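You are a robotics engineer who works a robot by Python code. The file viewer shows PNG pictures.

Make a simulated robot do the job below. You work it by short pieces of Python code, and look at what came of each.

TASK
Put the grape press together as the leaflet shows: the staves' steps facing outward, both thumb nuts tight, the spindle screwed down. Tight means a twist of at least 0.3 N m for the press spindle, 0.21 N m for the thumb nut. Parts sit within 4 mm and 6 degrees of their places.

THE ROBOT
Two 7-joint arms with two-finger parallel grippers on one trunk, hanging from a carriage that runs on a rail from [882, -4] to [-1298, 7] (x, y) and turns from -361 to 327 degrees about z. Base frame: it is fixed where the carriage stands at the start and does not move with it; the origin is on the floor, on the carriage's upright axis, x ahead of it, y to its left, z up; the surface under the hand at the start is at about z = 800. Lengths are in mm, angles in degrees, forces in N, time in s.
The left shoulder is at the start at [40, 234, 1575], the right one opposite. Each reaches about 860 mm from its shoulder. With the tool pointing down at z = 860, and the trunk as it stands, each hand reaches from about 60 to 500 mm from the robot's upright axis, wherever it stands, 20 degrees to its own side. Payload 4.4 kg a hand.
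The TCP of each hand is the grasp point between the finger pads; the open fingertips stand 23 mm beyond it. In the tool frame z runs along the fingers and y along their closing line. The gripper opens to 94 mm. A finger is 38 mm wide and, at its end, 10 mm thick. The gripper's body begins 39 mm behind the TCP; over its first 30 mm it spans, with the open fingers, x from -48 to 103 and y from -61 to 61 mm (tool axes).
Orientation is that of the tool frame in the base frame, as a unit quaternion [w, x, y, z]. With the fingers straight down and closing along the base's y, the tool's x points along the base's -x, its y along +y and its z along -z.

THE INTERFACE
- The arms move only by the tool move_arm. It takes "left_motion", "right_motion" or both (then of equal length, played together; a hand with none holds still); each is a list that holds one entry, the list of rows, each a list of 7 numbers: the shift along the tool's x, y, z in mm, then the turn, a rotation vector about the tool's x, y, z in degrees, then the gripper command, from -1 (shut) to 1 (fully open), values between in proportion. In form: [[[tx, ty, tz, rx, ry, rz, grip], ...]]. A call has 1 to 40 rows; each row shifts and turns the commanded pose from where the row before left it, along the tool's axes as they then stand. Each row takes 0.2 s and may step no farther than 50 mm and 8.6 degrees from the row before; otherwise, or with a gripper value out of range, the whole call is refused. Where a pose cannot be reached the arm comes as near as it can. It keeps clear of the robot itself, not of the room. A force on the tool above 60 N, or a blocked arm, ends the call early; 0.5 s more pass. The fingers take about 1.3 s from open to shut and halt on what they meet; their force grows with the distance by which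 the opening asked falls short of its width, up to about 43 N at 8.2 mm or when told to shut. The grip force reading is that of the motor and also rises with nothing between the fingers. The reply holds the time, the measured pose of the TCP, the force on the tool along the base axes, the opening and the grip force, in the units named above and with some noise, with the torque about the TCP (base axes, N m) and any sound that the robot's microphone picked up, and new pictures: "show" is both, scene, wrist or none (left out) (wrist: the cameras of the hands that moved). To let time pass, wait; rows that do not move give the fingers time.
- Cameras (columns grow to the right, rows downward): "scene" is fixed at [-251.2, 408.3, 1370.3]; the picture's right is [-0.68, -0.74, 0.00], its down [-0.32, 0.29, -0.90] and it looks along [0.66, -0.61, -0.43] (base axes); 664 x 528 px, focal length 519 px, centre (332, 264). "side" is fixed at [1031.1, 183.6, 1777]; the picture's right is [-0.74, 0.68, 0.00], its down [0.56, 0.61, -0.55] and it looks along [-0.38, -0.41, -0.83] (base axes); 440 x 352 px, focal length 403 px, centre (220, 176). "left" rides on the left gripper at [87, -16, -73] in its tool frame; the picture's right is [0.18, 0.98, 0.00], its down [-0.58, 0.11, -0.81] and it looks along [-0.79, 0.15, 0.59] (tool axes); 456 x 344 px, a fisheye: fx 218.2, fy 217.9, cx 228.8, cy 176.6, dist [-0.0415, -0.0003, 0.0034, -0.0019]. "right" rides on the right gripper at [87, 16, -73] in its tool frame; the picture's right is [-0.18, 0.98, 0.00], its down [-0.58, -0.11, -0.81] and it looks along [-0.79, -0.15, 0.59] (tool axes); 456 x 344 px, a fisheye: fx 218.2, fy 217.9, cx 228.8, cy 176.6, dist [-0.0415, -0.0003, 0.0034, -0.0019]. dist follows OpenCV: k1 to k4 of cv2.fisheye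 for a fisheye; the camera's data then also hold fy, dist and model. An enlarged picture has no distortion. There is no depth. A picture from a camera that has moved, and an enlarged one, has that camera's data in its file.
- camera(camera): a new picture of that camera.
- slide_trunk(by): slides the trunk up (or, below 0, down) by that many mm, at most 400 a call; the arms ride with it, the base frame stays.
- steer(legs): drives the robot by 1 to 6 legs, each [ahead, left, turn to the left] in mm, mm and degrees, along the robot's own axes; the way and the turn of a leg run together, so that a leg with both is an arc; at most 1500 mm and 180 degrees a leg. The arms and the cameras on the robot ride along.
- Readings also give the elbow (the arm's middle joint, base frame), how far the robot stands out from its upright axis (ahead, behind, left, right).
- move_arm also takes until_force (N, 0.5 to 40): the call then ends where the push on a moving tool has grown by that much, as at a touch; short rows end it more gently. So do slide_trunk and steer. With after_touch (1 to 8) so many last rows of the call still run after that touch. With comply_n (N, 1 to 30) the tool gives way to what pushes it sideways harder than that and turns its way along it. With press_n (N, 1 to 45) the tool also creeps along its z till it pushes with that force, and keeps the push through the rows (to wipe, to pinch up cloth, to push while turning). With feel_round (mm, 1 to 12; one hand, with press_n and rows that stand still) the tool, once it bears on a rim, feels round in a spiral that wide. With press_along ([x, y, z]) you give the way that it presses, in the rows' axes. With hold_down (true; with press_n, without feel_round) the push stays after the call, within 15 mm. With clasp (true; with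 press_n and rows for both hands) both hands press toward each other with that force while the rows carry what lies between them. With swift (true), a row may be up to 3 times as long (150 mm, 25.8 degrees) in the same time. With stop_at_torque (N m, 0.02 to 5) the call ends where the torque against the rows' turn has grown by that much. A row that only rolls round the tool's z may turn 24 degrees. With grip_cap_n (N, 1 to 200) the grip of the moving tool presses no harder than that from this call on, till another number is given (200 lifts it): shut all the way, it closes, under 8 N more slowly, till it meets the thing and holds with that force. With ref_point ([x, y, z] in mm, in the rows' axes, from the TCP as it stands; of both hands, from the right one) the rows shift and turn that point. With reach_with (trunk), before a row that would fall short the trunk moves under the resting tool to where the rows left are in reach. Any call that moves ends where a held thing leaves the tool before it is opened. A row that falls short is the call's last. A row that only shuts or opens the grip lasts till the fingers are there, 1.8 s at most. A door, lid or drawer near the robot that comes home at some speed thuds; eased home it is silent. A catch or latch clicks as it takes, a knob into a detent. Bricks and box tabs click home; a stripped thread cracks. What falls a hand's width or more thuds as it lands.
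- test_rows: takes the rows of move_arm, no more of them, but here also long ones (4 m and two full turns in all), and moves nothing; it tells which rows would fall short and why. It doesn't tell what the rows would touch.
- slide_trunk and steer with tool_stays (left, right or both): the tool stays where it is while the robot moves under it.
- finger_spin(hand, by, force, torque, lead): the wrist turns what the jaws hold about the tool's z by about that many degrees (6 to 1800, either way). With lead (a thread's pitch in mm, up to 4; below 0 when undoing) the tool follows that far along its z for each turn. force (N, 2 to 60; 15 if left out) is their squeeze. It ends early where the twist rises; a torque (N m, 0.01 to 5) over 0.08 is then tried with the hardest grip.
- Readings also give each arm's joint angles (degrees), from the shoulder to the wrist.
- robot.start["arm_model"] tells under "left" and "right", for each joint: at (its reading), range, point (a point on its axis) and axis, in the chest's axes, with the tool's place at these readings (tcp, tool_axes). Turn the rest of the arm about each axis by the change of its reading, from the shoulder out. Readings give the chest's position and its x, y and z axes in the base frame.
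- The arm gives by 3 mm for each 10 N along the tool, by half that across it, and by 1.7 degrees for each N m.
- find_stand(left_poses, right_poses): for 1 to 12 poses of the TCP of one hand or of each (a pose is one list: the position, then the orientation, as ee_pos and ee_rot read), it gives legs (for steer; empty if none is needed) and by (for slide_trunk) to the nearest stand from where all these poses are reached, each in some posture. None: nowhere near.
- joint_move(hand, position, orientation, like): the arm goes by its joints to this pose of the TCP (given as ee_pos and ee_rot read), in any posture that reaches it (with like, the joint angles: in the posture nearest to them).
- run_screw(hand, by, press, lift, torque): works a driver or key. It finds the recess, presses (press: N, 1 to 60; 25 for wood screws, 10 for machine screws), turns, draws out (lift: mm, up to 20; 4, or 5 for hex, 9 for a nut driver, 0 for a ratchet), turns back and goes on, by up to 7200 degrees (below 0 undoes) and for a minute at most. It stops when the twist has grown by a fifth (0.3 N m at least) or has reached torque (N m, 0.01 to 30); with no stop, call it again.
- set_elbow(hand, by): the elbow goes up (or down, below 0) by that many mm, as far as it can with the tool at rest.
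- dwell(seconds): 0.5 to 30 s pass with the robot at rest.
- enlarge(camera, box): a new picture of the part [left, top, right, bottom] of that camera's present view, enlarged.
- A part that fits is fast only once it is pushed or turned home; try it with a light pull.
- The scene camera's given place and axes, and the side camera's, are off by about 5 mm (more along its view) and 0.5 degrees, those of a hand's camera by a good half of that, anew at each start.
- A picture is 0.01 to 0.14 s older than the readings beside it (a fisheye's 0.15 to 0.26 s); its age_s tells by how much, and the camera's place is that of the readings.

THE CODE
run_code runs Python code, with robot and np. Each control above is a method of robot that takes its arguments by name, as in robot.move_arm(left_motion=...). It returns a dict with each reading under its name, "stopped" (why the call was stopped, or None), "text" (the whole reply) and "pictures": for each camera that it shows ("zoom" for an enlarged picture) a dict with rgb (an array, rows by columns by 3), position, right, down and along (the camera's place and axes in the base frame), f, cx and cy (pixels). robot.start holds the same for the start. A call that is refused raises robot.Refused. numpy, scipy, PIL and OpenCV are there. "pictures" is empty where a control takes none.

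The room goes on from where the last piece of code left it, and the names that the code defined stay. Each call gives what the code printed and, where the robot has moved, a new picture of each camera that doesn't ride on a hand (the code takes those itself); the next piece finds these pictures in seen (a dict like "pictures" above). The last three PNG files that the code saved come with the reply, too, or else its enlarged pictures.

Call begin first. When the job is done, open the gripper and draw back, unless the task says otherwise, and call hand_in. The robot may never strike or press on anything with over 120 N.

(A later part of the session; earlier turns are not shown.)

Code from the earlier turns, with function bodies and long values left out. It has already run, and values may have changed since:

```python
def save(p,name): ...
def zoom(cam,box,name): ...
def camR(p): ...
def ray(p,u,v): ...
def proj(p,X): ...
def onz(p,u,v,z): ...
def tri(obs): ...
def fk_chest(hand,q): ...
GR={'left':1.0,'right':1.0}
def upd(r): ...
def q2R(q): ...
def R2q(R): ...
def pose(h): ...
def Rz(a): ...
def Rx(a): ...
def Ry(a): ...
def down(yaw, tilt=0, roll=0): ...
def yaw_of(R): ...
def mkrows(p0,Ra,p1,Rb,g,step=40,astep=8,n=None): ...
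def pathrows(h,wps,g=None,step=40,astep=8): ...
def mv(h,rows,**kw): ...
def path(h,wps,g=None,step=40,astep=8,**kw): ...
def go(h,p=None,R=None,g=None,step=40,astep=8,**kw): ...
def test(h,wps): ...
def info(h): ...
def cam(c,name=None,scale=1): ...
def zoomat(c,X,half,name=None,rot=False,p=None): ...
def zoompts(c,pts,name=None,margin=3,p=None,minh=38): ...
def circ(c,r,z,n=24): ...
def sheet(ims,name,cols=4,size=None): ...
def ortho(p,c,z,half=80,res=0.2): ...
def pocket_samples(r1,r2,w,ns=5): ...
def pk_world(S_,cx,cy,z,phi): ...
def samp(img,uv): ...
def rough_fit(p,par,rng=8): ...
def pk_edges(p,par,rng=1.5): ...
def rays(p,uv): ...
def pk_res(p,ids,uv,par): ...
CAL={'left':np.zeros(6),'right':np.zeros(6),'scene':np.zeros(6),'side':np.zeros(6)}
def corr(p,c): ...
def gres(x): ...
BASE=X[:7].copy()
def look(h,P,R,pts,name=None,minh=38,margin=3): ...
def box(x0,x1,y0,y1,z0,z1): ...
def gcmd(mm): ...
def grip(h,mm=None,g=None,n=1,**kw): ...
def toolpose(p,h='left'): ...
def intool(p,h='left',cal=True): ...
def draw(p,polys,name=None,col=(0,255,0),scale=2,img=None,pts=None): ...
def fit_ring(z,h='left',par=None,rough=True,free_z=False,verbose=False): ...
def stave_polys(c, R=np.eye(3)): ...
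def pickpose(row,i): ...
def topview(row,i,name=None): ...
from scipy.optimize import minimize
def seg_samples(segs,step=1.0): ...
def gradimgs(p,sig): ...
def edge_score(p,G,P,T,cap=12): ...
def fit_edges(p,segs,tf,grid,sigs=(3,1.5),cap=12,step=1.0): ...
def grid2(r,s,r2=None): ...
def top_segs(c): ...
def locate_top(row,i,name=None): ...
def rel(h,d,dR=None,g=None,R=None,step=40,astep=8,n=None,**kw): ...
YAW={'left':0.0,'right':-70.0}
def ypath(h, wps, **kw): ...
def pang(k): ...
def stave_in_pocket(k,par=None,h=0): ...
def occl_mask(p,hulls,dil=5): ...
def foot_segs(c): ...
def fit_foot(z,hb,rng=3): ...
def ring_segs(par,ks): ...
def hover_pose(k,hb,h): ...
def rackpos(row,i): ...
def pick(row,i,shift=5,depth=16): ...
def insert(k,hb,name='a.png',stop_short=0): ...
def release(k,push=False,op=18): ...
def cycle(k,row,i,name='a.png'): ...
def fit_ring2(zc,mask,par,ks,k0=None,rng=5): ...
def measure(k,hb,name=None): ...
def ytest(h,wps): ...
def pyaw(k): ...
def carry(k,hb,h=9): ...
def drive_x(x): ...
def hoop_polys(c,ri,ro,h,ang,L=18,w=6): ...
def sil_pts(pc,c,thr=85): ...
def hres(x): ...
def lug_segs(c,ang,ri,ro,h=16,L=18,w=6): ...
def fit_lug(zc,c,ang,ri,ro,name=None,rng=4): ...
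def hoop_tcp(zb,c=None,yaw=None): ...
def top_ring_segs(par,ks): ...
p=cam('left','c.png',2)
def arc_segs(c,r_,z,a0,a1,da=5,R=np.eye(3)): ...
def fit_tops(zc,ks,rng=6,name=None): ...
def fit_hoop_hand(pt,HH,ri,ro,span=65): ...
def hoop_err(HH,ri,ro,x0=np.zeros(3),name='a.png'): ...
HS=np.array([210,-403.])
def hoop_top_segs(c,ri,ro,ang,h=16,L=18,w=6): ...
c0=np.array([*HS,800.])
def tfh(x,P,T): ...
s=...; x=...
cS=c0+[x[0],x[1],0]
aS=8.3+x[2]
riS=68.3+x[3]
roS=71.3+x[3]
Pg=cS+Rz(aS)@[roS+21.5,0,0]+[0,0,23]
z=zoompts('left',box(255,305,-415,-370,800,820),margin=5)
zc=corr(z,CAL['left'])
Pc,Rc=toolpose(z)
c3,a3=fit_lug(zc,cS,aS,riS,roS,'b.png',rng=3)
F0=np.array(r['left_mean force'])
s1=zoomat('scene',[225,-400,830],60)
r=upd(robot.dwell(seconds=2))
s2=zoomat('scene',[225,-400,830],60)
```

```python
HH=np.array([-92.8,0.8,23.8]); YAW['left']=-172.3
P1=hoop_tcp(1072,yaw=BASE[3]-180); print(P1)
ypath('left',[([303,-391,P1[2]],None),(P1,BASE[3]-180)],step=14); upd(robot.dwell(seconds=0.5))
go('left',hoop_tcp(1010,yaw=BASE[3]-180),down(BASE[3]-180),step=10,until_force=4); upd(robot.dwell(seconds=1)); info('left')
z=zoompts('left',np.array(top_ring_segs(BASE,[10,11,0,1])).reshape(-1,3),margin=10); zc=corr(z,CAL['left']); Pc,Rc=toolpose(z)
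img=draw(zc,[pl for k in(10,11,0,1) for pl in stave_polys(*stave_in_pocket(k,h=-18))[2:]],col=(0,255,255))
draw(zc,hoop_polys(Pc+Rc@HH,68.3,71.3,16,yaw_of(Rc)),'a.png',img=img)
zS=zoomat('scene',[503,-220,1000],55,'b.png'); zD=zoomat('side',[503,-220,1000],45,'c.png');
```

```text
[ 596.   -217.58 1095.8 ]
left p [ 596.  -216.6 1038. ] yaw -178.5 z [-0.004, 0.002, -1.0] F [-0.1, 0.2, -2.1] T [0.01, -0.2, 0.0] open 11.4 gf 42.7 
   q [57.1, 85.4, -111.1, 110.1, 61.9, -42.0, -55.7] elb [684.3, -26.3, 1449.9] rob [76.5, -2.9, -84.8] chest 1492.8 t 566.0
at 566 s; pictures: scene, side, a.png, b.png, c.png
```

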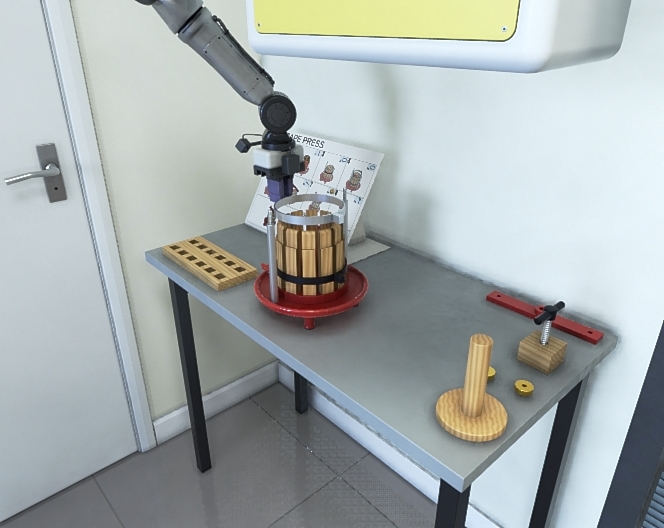

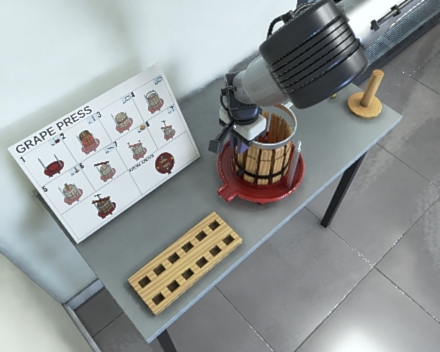

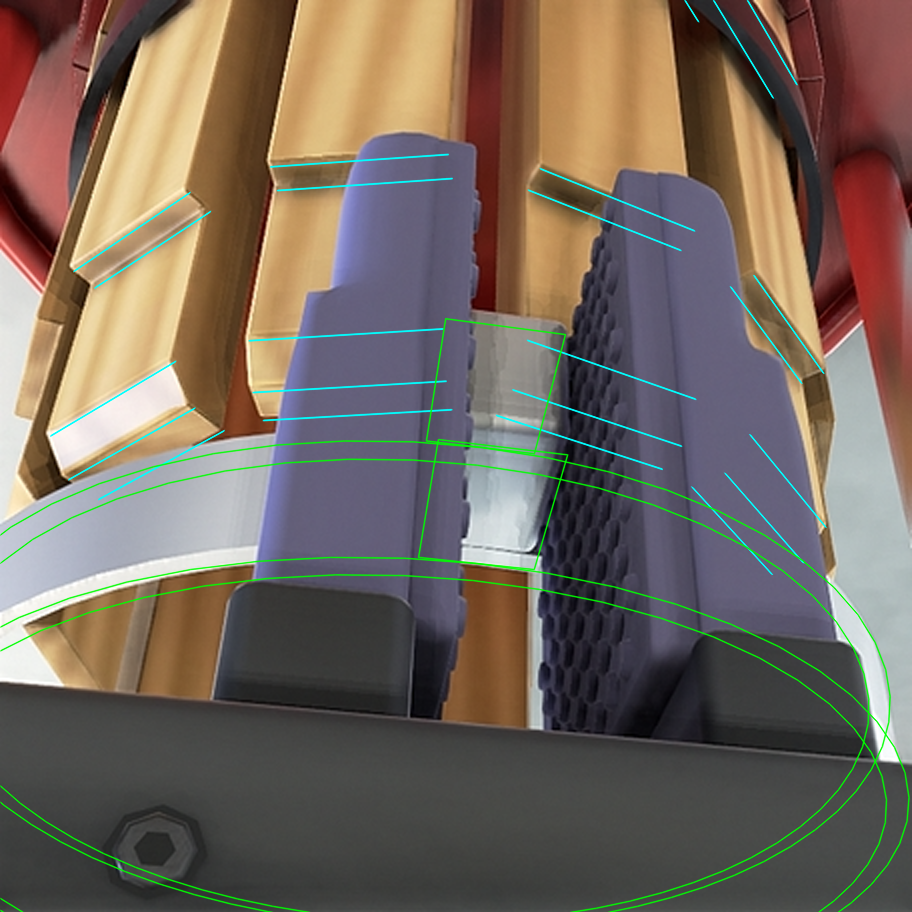

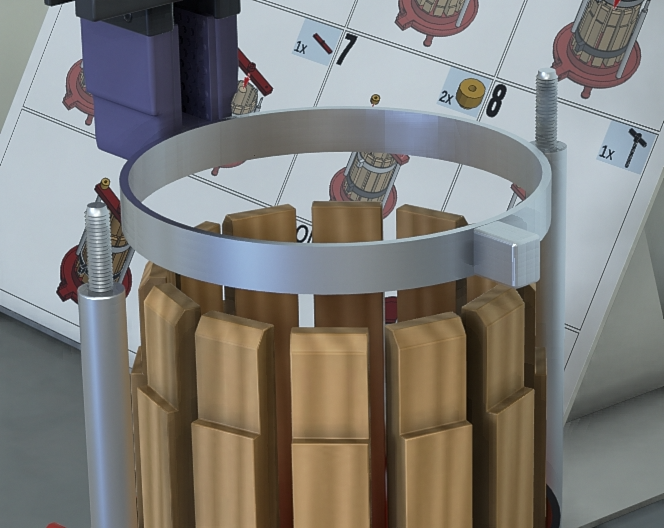

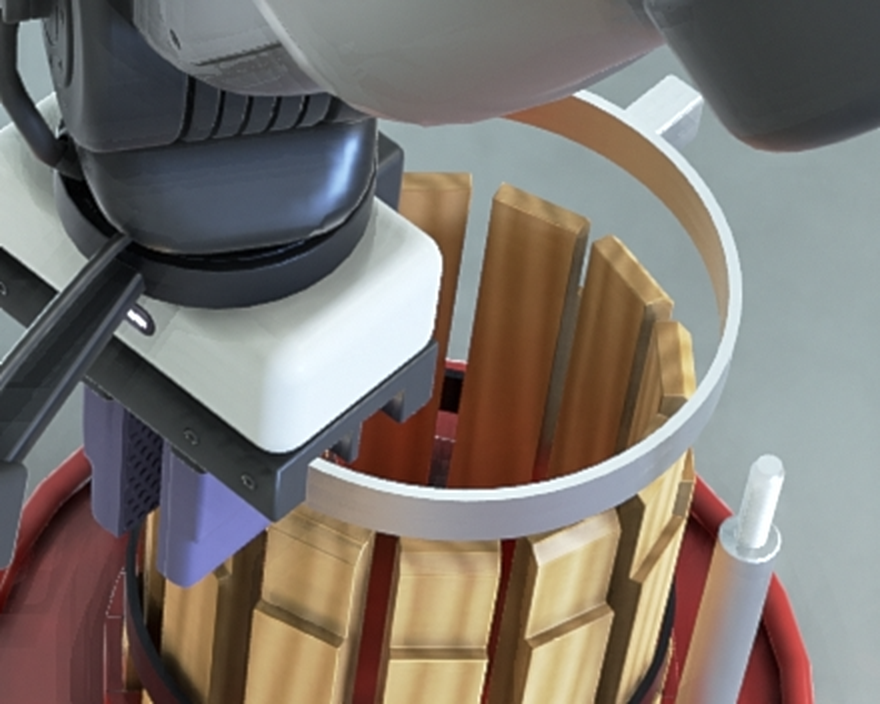

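```python
def facing_stave_segs(cam_pos,zmax_hidden=None):
    segs=[]
    for k in range(12):
        c,Rs=stave_in_pocket(k,h=-18); v=cam_pos-c; v[2]=0; v/=np.linalg.norm(v); f=Rs[:,1]@v
        L=[]
        if f>0.3: L=[((-12,13,113),(12,13,113)),((-12,9.2,113),(12,9.2,113)),((-12,13,113),(-12,13,80)),((12,13,113),(12,13,80)),((-12,9.2,142.3),(-12,9.2,113)),((12,9.2,142.3),(12,9.2,113)),((-12,0,147),(12,0,147))]
        elif f<-0.3: L=[((-12,5,147),(12,5,147)),((-12,0,147),(-12,0,125)),((12,0,147),(12,0,125))]
        segs+=[(c+Rs@np.array(a),c+Rs@np.array(b)) for a,b in L]
    return segs
def cal_fixed(z,segs,rng=12,x0=(0,0)):
    R=camR(z); x,s=fit_edges(z,segs,lambda x,P,T:(P+R[:,0]*x[0]+R[:,1]*x[1],T),[(a+x0[0],b+x0[1]) for a,b in grid2(rng,0.6)],sigs=(1.5,0.9),cap=10,step=3)
    q=dict(z); q['position']=z['position']-R[:,0]*x[0]-R[:,1]*x[1]; print('cal',x,s); return q,x
zS2,xS=cal_fixed(zS,facing_stave_segs(zS['position'])); zD2,xD=cal_fixed(zD,facing_stave_segs(zD['position']))
def fit_hoop_fixed(z,c0,ri,ro):
    R=camR(z); v=z['position']-c0; a0=np.degrees(np.arctan2(v[1],v[0]))
    segs=arc_segs(c0,ri,16,0,360,6)+arc_segs(c0,ro,16,0,360,6)+arc_segs(c0,ro,0,a0-80,a0+80,5)+arc_segs(c0,ri,0,a0+120,a0+240,5)
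    x,s=fit_edges(z,segs,lambda x,P,T:(P+R[:,0]*x[0]+R[:,1]*x[1],T),grid2(8,0.6),sigs=(1.5,0.9),cap=12,step=3)
    c=c0+R[:,0]*x[0]+R[:,1]*x[1]; return c,proj(z,c)[0]
c0=Pc+Rc@HH
cA,uA=fit_hoop_fixed(zS2,c0,68.3,71.3); cB,uB=fit_hoop_fixed(zD2,c0,68.3,71.3)
X_,res=tri([(zS2,*uA),(zD2,*uB)]); print('hoop',X_,res,'hand says',c0,'BASE',BASE[:2])
i1=draw(zS2,[np.array(s_) for s_ in facing_stave_segs(zS['position'])],col=(0,255,255)); draw(zS2,hoop_polys(X_,68.3,71.3,16,1.5),'a.png',img=i1)
i1=draw(zD2,[np.array(s_) for s_ in facing_stave_segs(zD['position'])],col=(0,255,255)); draw(zD2,hoop_polys(X_,68.3,71.3,16,1.5),'b.png',img=i1);
```

```text
cal [ 3.13 -0.76] 6.024270661802608
cal [-1.18  1.29] 6.485147269340625
hoop [ 501.09 -218.69 1016.44] [0.59, 0.59] hand says [ 501.18 -220.42 1014.19] BASE [ 503.24 -220.49]
at 566 s; pictures: a.png, b.png
```

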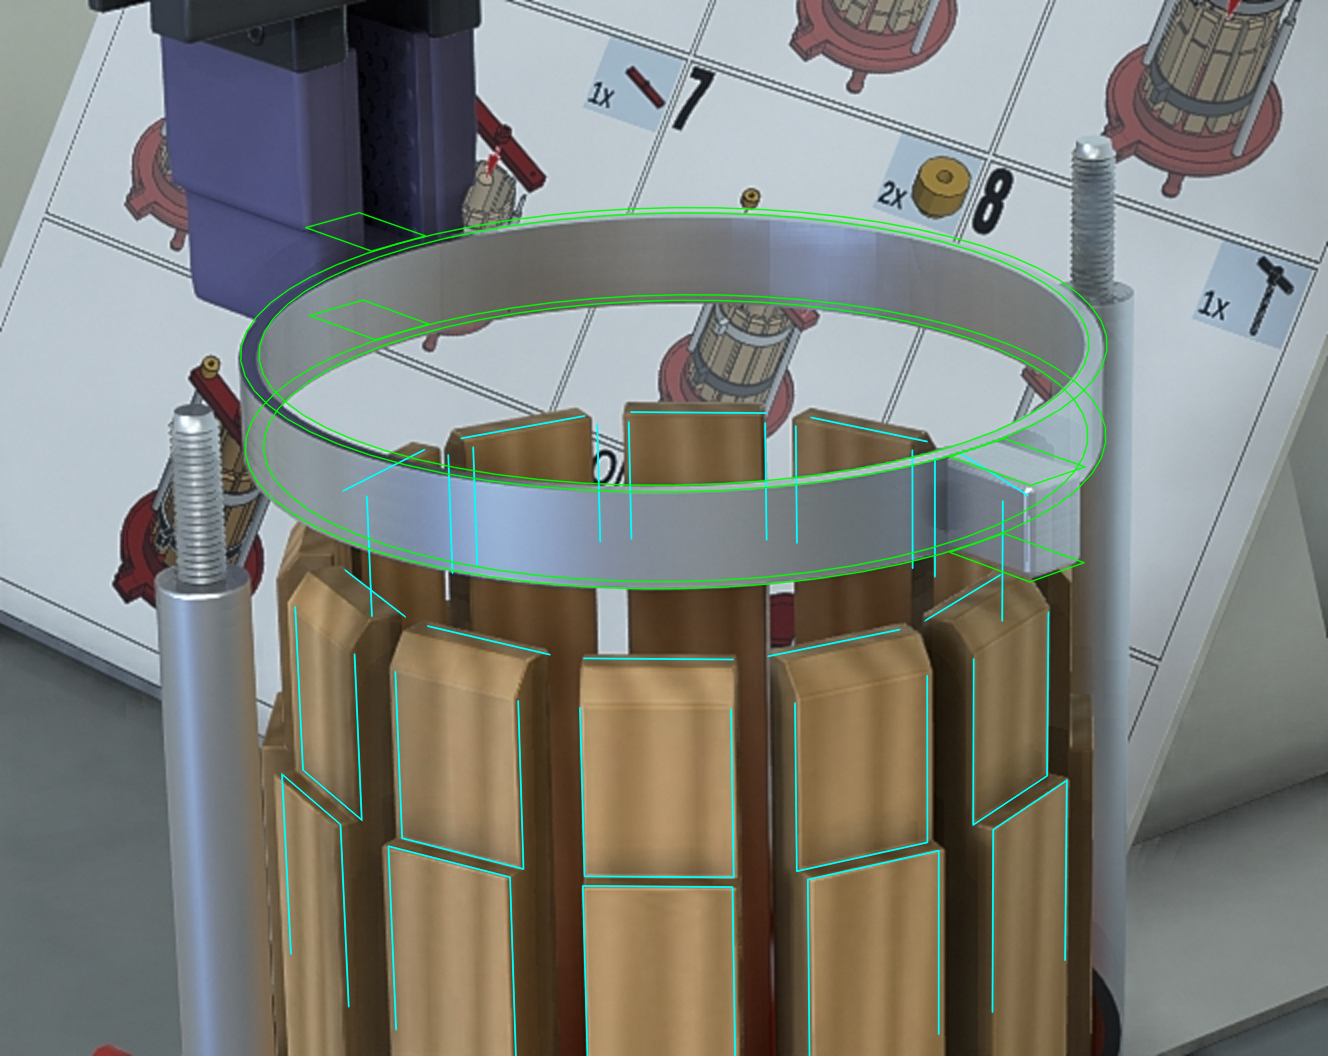

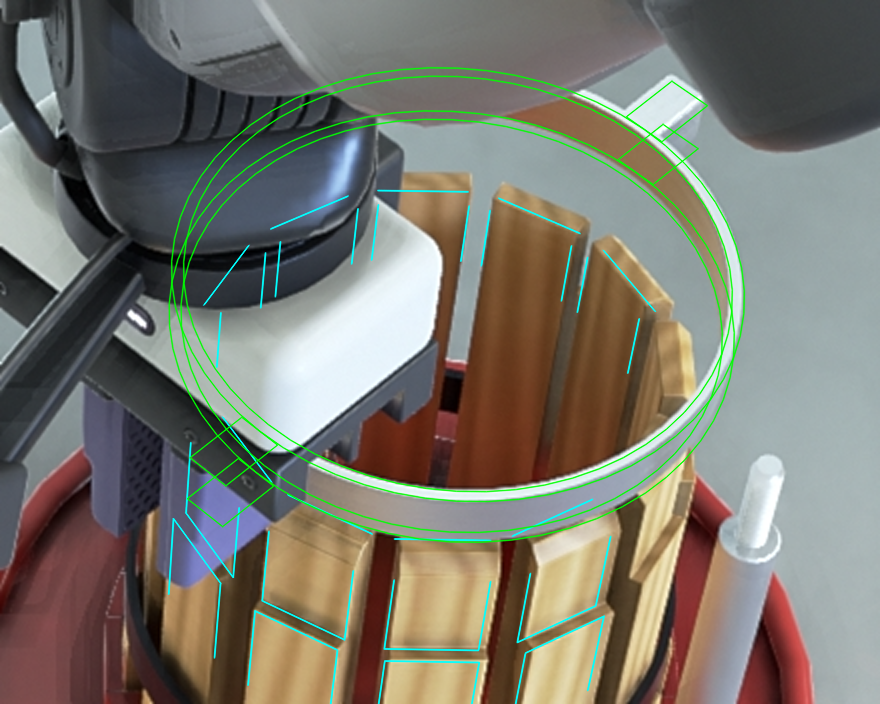

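```python
rel('left',[1.8,-1.3,-12],step=6); r=mv('left',[[0,0,2,0,0,0,-1]]*12,until_force=3); info('left')
zoomat('scene',[503,-220,980],55,'a.png')
if not r['stopped']:
    r=mv('left',[[0,0,1.5,0,0,0,-1]]*13,until_force=3); upd(robot.dwell(seconds=1)); info('left')
zoomat('scene',[503,-220,980],55,'b.png'); zoomat('side',[503,-220,980],45,'c.png');
```

```text
left p [ 598.2 -218.2  999.8] yaw -178.5 z [-0.004, 0.002, -1.0] F [-0.2, 0.4, -2.4] T [-0.03, -0.22, -0.01] open 11.4 gf 43.0 
   q [57.0, 80.1, -116.1, 104.0, 60.6, -36.6, -53.4] elb [680.7, -56.1, 1430.8] rob [76.5, -2.9, -84.8] chest 1494.5 t 569.9
STOPPED: stopped in row 12 (left hand): the force on the tool changed by as much as was asked; the commanded pose now lies on the row's line, as far along as the tool got
left p [ 597.7 -218.6  986.1] yaw -178.5 z [-0.004, 0.002, -1.0] F [0.1, 0.2, -2.5] T [0.04, -0.2, -0.06] open 11.4 gf 43.1 
   q [55.6, 78.3, -116.2, 101.7, 60.3, -35.0, -52.8] elb [680.5, -64.7, 1424.6] rob [76.5, -2.9, -84.8] chest 1494.5 t 573.7
at 574 s; pictures: scene, side, a.png, b.png, c.png
```

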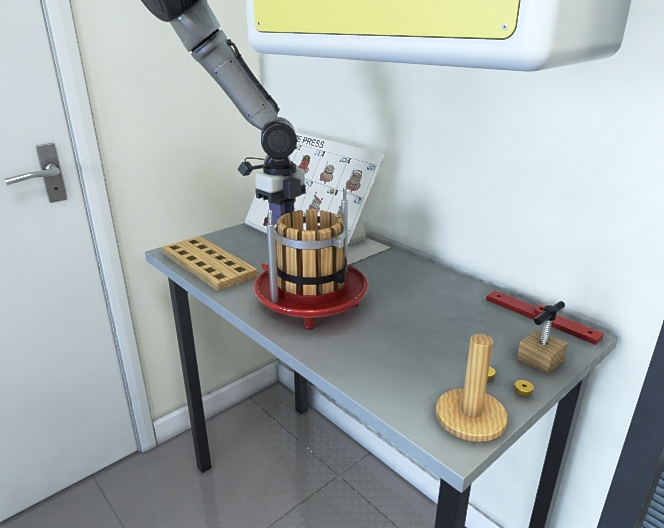

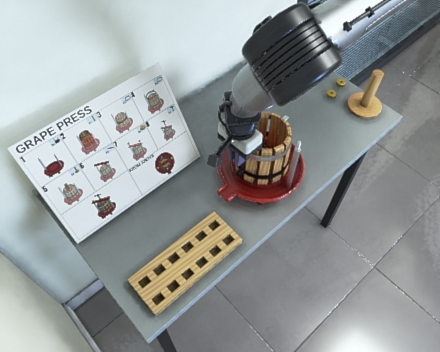

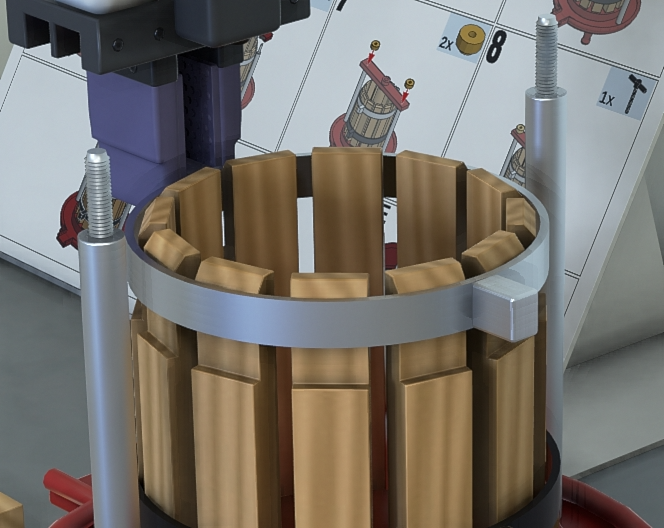

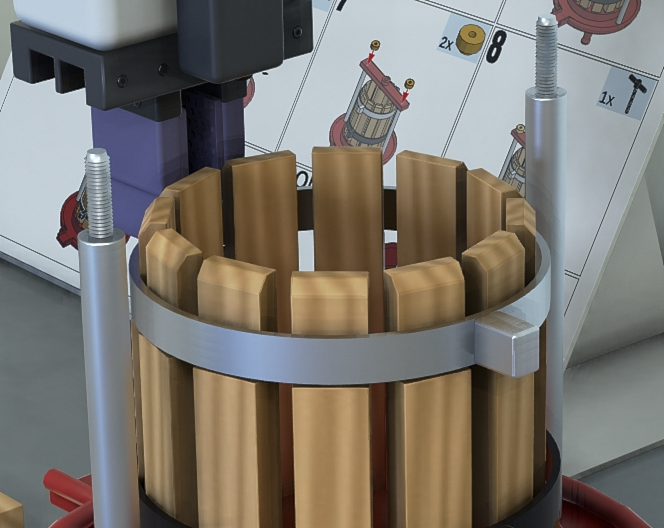

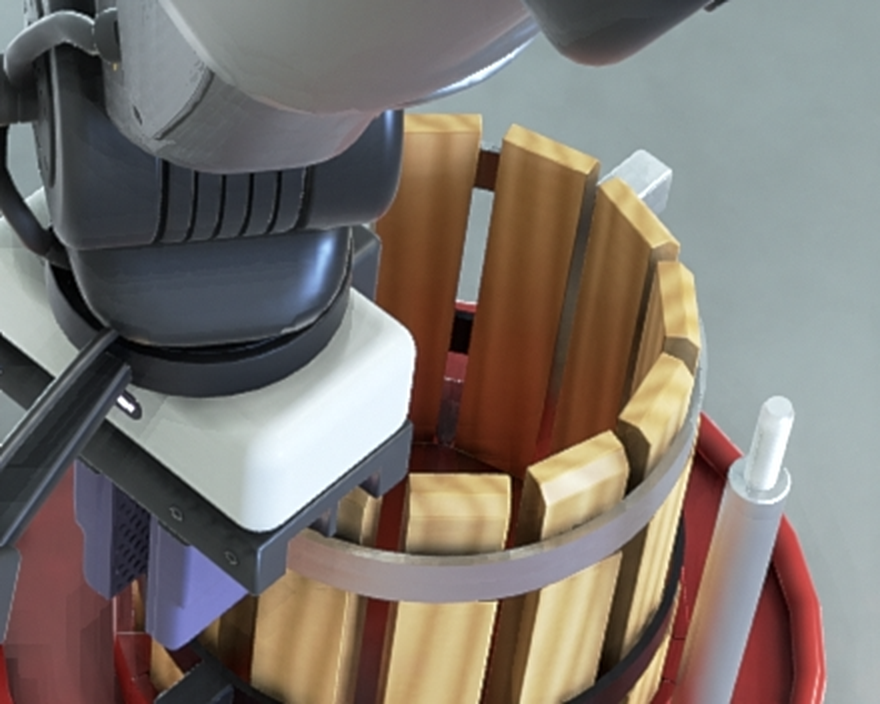

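```python
mv('left',[[0,0,1.2,0,0,0,-1]]); info('left')
grip('left',24); upd(robot.dwell(seconds=0.5)); rel('left',[3,0,3]); rel('left',[0,0,110],step=25)
zoomat('scene',[503,-220,940],65,'a.png')
zp=zoomat('scene',[68,-180,870],70,'b.png'); zq=zoomat('side',[68,-180,870],36,'c.png'); info('left')
```

```text
left p [ 597.9 -218.6  985.7] yaw -178.5 z [-0.004, 0.002, -1.0] F [0.2, 0.6, -0.7] T [0.01, -0.16, 0.0] open 11.4 gf 43.2 
   q [55.5, 78.2, -116.2, 101.6, 60.4, -34.9, -52.9] elb [680.5, -64.7, 1424.6] rob [76.5, -2.9, -84.8] chest 1494.6 t 574.2
left p [ 601.4 -217.8 1096.7] yaw -178.5 z [-0.004, 0.002, -1.0] F [0.0, -0.4, -0.1] T [-0.01, 0.01, -0.01] open 24.3 gf 0.2 
   q [62.5, 92.4, -108.2, 116.6, 66.9, -49.6, -61.2] elb [686.4, 9.3, 1480.5] rob [76.5, -2.9, -84.8] chest 1494.5 t 577.7
at 578 s; pictures: scene, side, a.png, b.png, c.png
```

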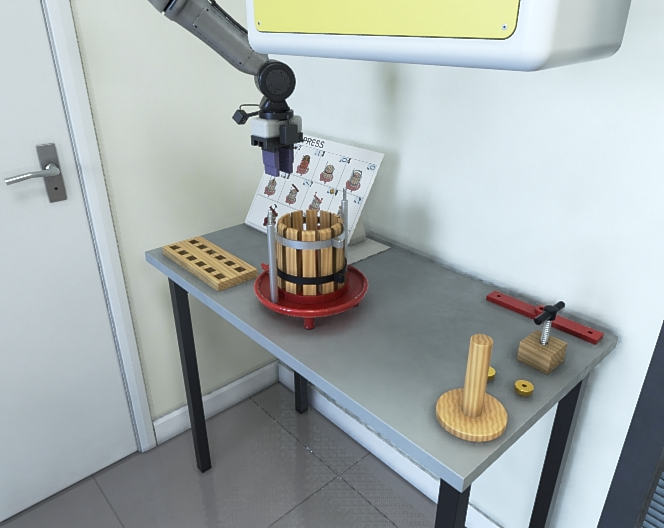

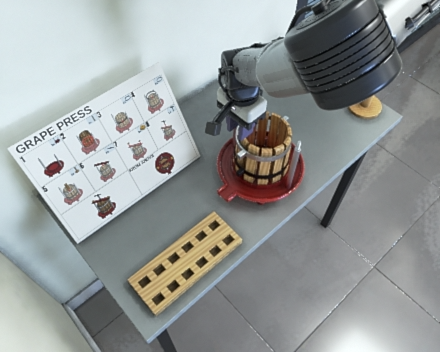

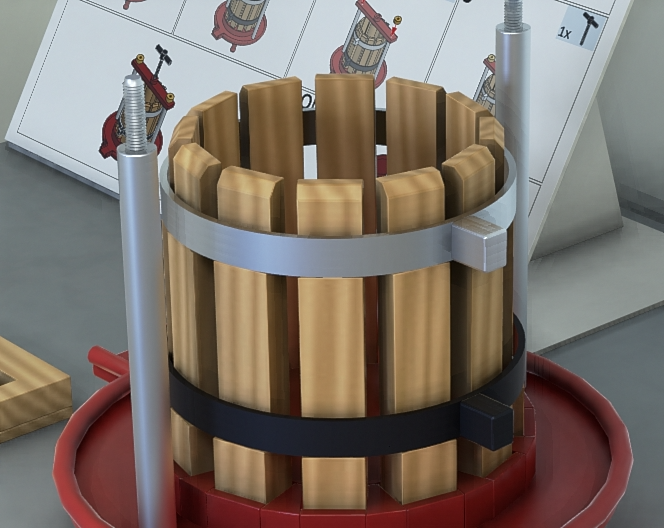

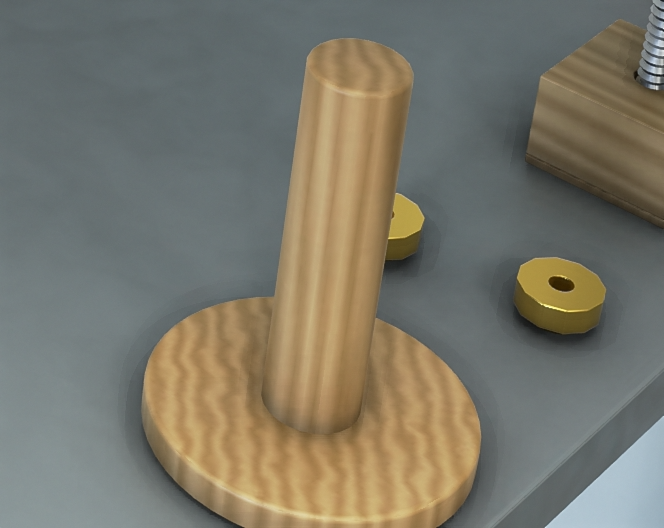

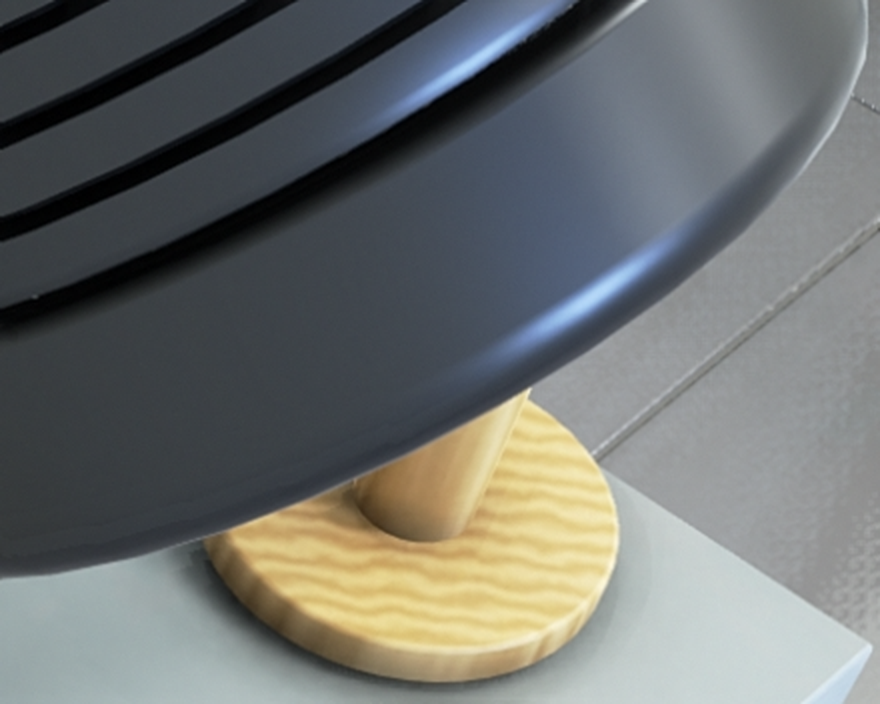

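```python
b=onz(zp,313,402,816); o,d=ray(zp,360,66); t=((b-o)[:2]@d[:2])/(d[:2]@d[:2]); print(b,o+t*d)
YAW['left']=-178.5; GR['left']=gcmd(56)
wp=[([400,-230,1100],-178),([200,-200,1060],-178),([110,-180,1040],-180)]
print(ytest('left',wp+[([68,-180,1000],None),([68,-180,930],None)]))
ypath('left',wp); upd(robot.dwell(seconds=0.5)); info('left')
PL=np.array([b[0],b[1]])
def plate_polys(c,rd=53,hd=14,rs=15,H=130):
    return [circ(c,rd,c[2],48),circ(c,rd,c[2]+hd,48),circ(c,rs,c[2]+hd),circ(c,rs,c[2]+H)]
z=zoompts('left',np.vstack(plate_polys([*PL,800])),margin=6); zc=corr(z,CAL['left']); draw(zc,plate_polys([*PL,800]),'a.png')
zq=zoomat('side',[68,-180,870],36,'c.png');
```

```text
[  66.01 -178.53  816.  ] [  66.78 -178.11  947.13]
every row is in reach
left p [ 108.8 -180.8 1041.8] yaw -179.8 z [0.0, -0.002, -1.0] F [0.4, 0.2, -0.2] T [0.03, 0.01, -0.06] open 56.4 gf 0.1 
   q [44.2, 18.6, -108.2, 123.5, 36.2, -90.8, 16.9] elb [423.7, -257.6, 1226.2] rob [76.5, -2.9, -84.8] chest 1494.3 t 581.6
at 582 s; pictures: scene, side, a.png, c.png
```

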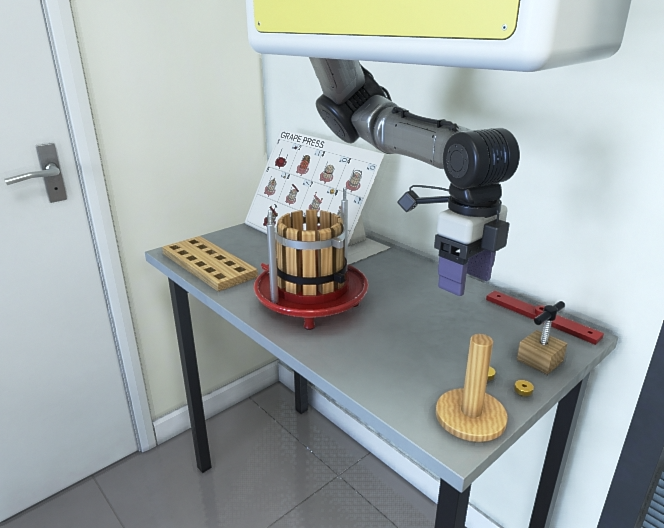

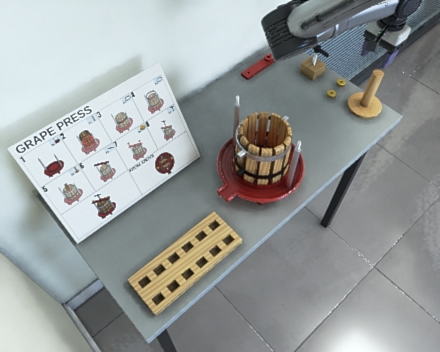

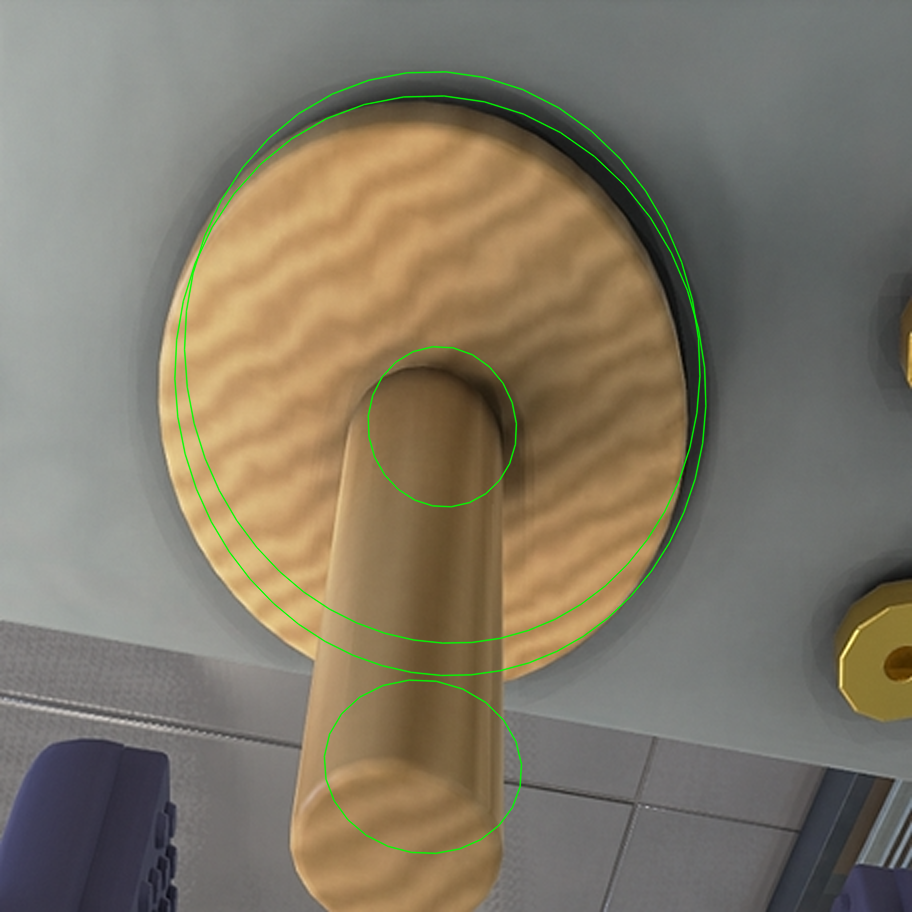

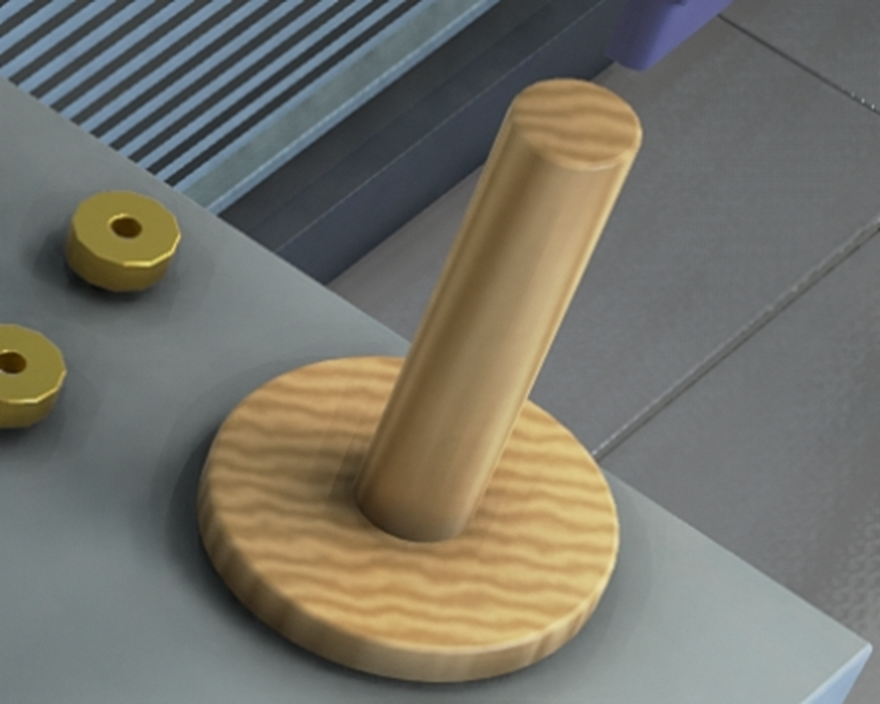

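```python
def plate_segs(c,rd,hd,rs,H,a0,R=np.eye(3)):
    return arc_segs(c,rd,hd,a0-150,a0+150,5,R)+arc_segs(c,rd,0,a0-50,a0+50,5,R)+arc_segs(c,rs,hd,a0-80,a0+80,10,R)+arc_segs(c,rs,H,a0-130,a0+130,10,R)
G=[g.astype(np.float32) for g in gradimgs(zc,1.5)]
def sc(x): return -edge_score(zc,G,*seg_samples(plate_segs([x[0],x[1],800],x[2],x[3],x[4],x[5],0),2),15)
best=min([(sc([62.5+a,-175.5+b,52.5,14,15.5,H]),a,b,H) for a,b in grid2(2,0.7) for H in range(136,148,2)])
o=minimize(sc,[62.5+best[1],-175.5+best[2],52.5,14,15.5,best[3]],method='Powell'); print(o.x,o.fun); PX=o.x
draw(zc,plate_polys([PX[0],PX[1],800],*PX[2:]),'a.png')
Pc,Rc=toolpose(z); Pg=np.array([PX[0],PX[1],800+PX[5]-26+23])
rel('left',Pg+[0,0,40]-Pc,down(-180)@Rc.T,step=25); upd(robot.dwell(seconds=0.5)); info('left')
def fit_circle(z,c,r_,rng=4,name=None,a0=0,a1=360,cap=20):
    zc=corr(z,CAL['left']); segs=arc_segs(c,r_,0,a0,a1,10)
    x,s=fit_edges(zc,segs,lambda x,P,T:(P+[x[0],x[1],0],T),grid2(rng,0.4),sigs=(2,1.2),cap=cap)
    c2=np.array(c)+[x[0],x[1],0]
    if name: draw(zc,[circ(c2,r_,c2[2],36)],name)
    return c2,s
ct=np.array([PX[0],PX[1],800+PX[5]]); z=zoompts('left',circ(ct,22,ct[2]),margin=8); Pc,Rc=toolpose(z)
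c2,s=fit_circle(z,ct,PX[4],name='b.png'); print(c2,s,Rc.T@(c2-Pc))
```

```text
[  60.66 -175.58   53.48   11.8    15.72  143.35] -12.638449323397529
left p [  64.6 -175.4  978.9] yaw 179.8 z [-0.002, 0.006, -1.0] F [0.3, -0.1, -0.3] T [0.02, 0.02, 0.01] open 56.4 gf 0.0 
   q [39.1, 12.0, -109.9, 109.4, 33.0, -84.5, 14.2] elb [386.5, -241.4, 1195.9] rob [76.5, -2.9, -84.8] chest 1494.3 t 583.3
[  60.55 -176.18  943.35] 9.758029265592981 [-3.96  0.91 36.52]
at 583 s; pictures: scene, side, a.png, b.png
```

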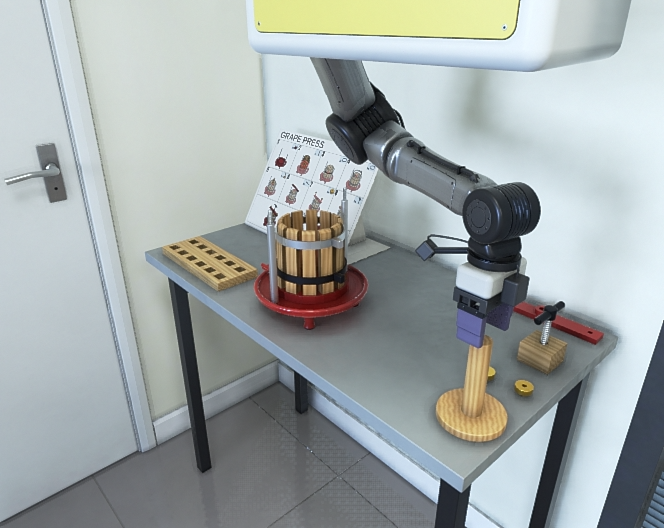

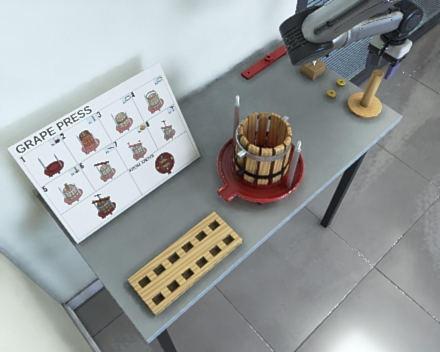

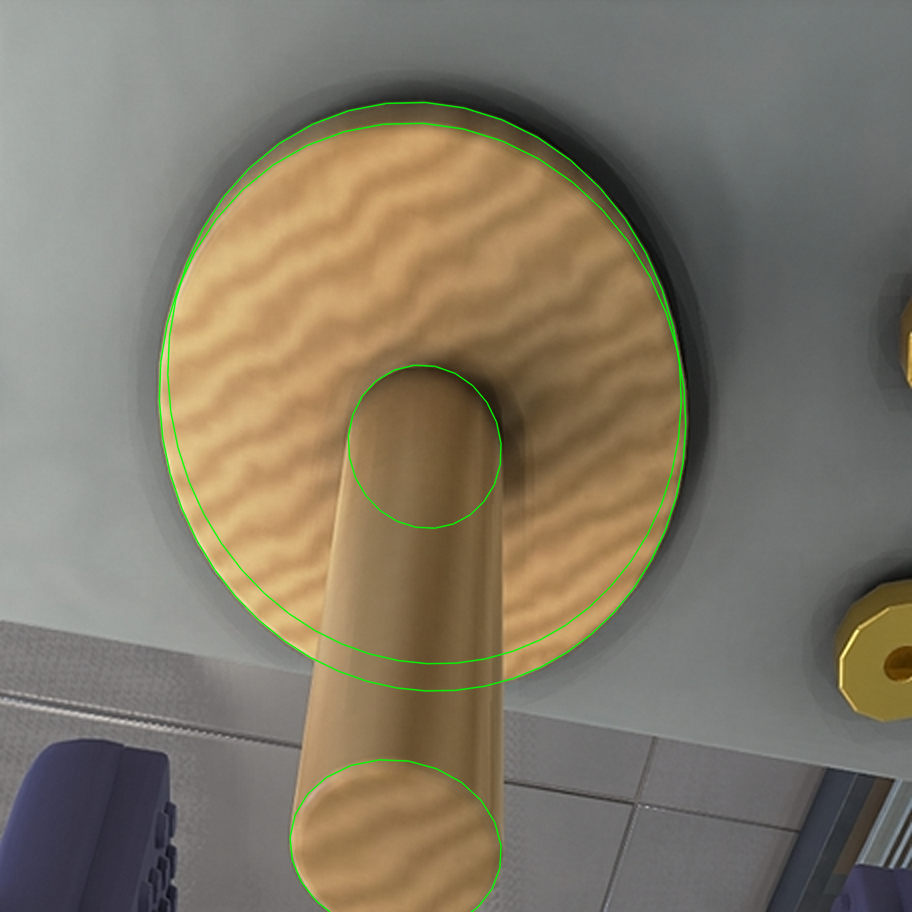

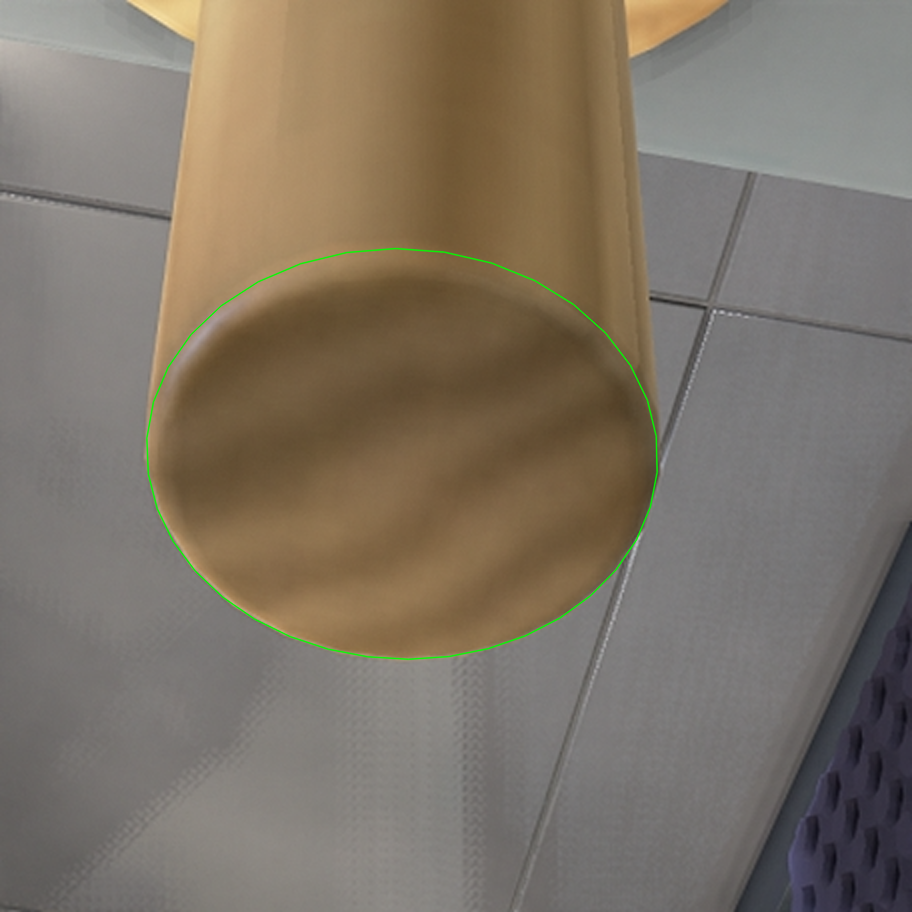

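```python
d=c2+[0,0,-3]-Pc; r=rel('left',d,down(-180)@Rc.T,step=10,until_force=5); grip('left',g=-1); r=upd(robot.dwell(seconds=1)); info('left')
HP=np.array([0,0,PX[5]-3.])
wp=[([61,-176,985],-180),([320,-220,1000],-180),([330,-220,1155],-180),([503,-220.5,1155],-180)]
print(ytest('left',wp+[([503,-220,1005],None)]))
YAW['left']=-180
ypath('left',wp,step=20); upd(robot.dwell(seconds=1)); info('left')
p=cam('left','c.png',2); Pc,Rc=toolpose(p)
zS=zoomat('scene',[503,-220,1010],55,'a.png'); zD=zoomat('side',[503,-220,1010],45,'b.png');
```

```text
left p [  59.5 -175.5  940.2] yaw -179.9 z [0.002, -0.004, -1.0] F [0.1, -0.4, 0.1] T [0.08, 0.0, -0.04] open 31.2 gf 42.7 
   q [37.0, 10.4, -111.5, 102.0, 30.8, -79.5, 13.4] elb [369.4, -231.9, 1188.0] rob [76.5, -2.9, -84.8] chest 1494.6 t 587.2
left hand would fall short: row 5, 6 (row 5: joint 4 at its end (1 is at the shoulder); short by 15.0 mm and 0.0 degrees; another posture of the arm reaches the last pose; with reach_with the robot looks for a place from which the rows are in reach)
Traceback (most recent call last):
  File "code71", line 7, in <module>
    ypath('left',wp,step=20); upd(robot.dwell(seconds=1)); info('left')
    ~~~~~^^^^^^^^^^^^^^^^^^^
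  File "code28", line 12, in ypath
    if 'every row' not in t: raise Exception(t)
                             ^^^^^^^^^^^^^^^^^^
Exception: left hand would fall short: row 5, 6 (row 5: joint 4 at its end (1 is at the shoulder); short by 15.0 mm and 0.0 degrees; another posture of the arm reaches the last pose; with reach_with the robot looks for a place from which the rows are in reach)
at 587 s; pictures: scene, side
```

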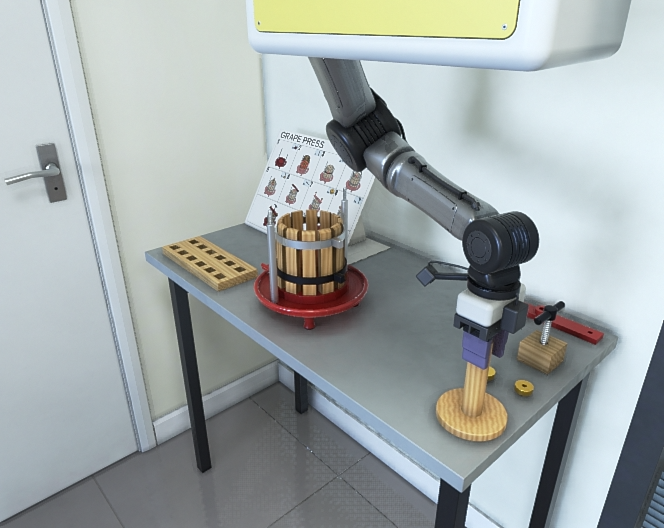

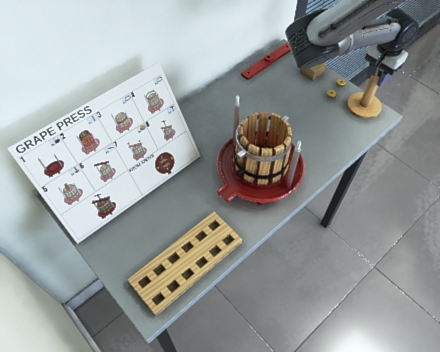

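```python
rel('left',[0,0,20],step=7); r=upd(robot.slide_trunk(by=90)); print(r['stopped']); info('left')
wp=[([320,-220,1060],-180),([340,-220,1155],-180),([503,-220.5,1155],-180)]
print(ytest('left',wp+[([503,-220,1005],None)]))
ypath('left',wp,step=20); upd(robot.dwell(seconds=1)); info('left')
p=cam('left','c.png',2); Pc,Rc=toolpose(p)
zS=zoomat('scene',[503,-220,1010],55,'a.png'); zD=zoomat('side',[503,-220,1010],45,'b.png');
```

```text
None
left p [  58.8 -175.1 1050.2] yaw -179.9 z [0.0, -0.004, -1.0] F [0.1, 0.2, -1.9] T [-0.04, -0.04, -0.02] open 31.2 gf 43.5 
   q [38.4, 10.6, -111.0, 105.8, 31.9, -82.4, 14.7] elb [372.2, -238.4, 1281.3] rob [76.6, -2.9, -84.8] chest 1581.9 t 589.9
every row is in reach
left p [ 504.8 -220.7 1158.1] yaw -179.9 z [0.006, 0.0, -1.0] F [0.0, -0.9, -2.0] T [-0.01, 0.02, 0.01] open 31.2 gf 42.9 
   q [63.3, 81.9, -115.7, 124.4, 50.7, -52.3, -37.7] elb [682.5, -52.5, 1534.9] rob [76.5, -2.9, -84.8] chest 1584.0 t 596.9
at 597 s; pictures: scene, side, c.png, a.png, b.png
```

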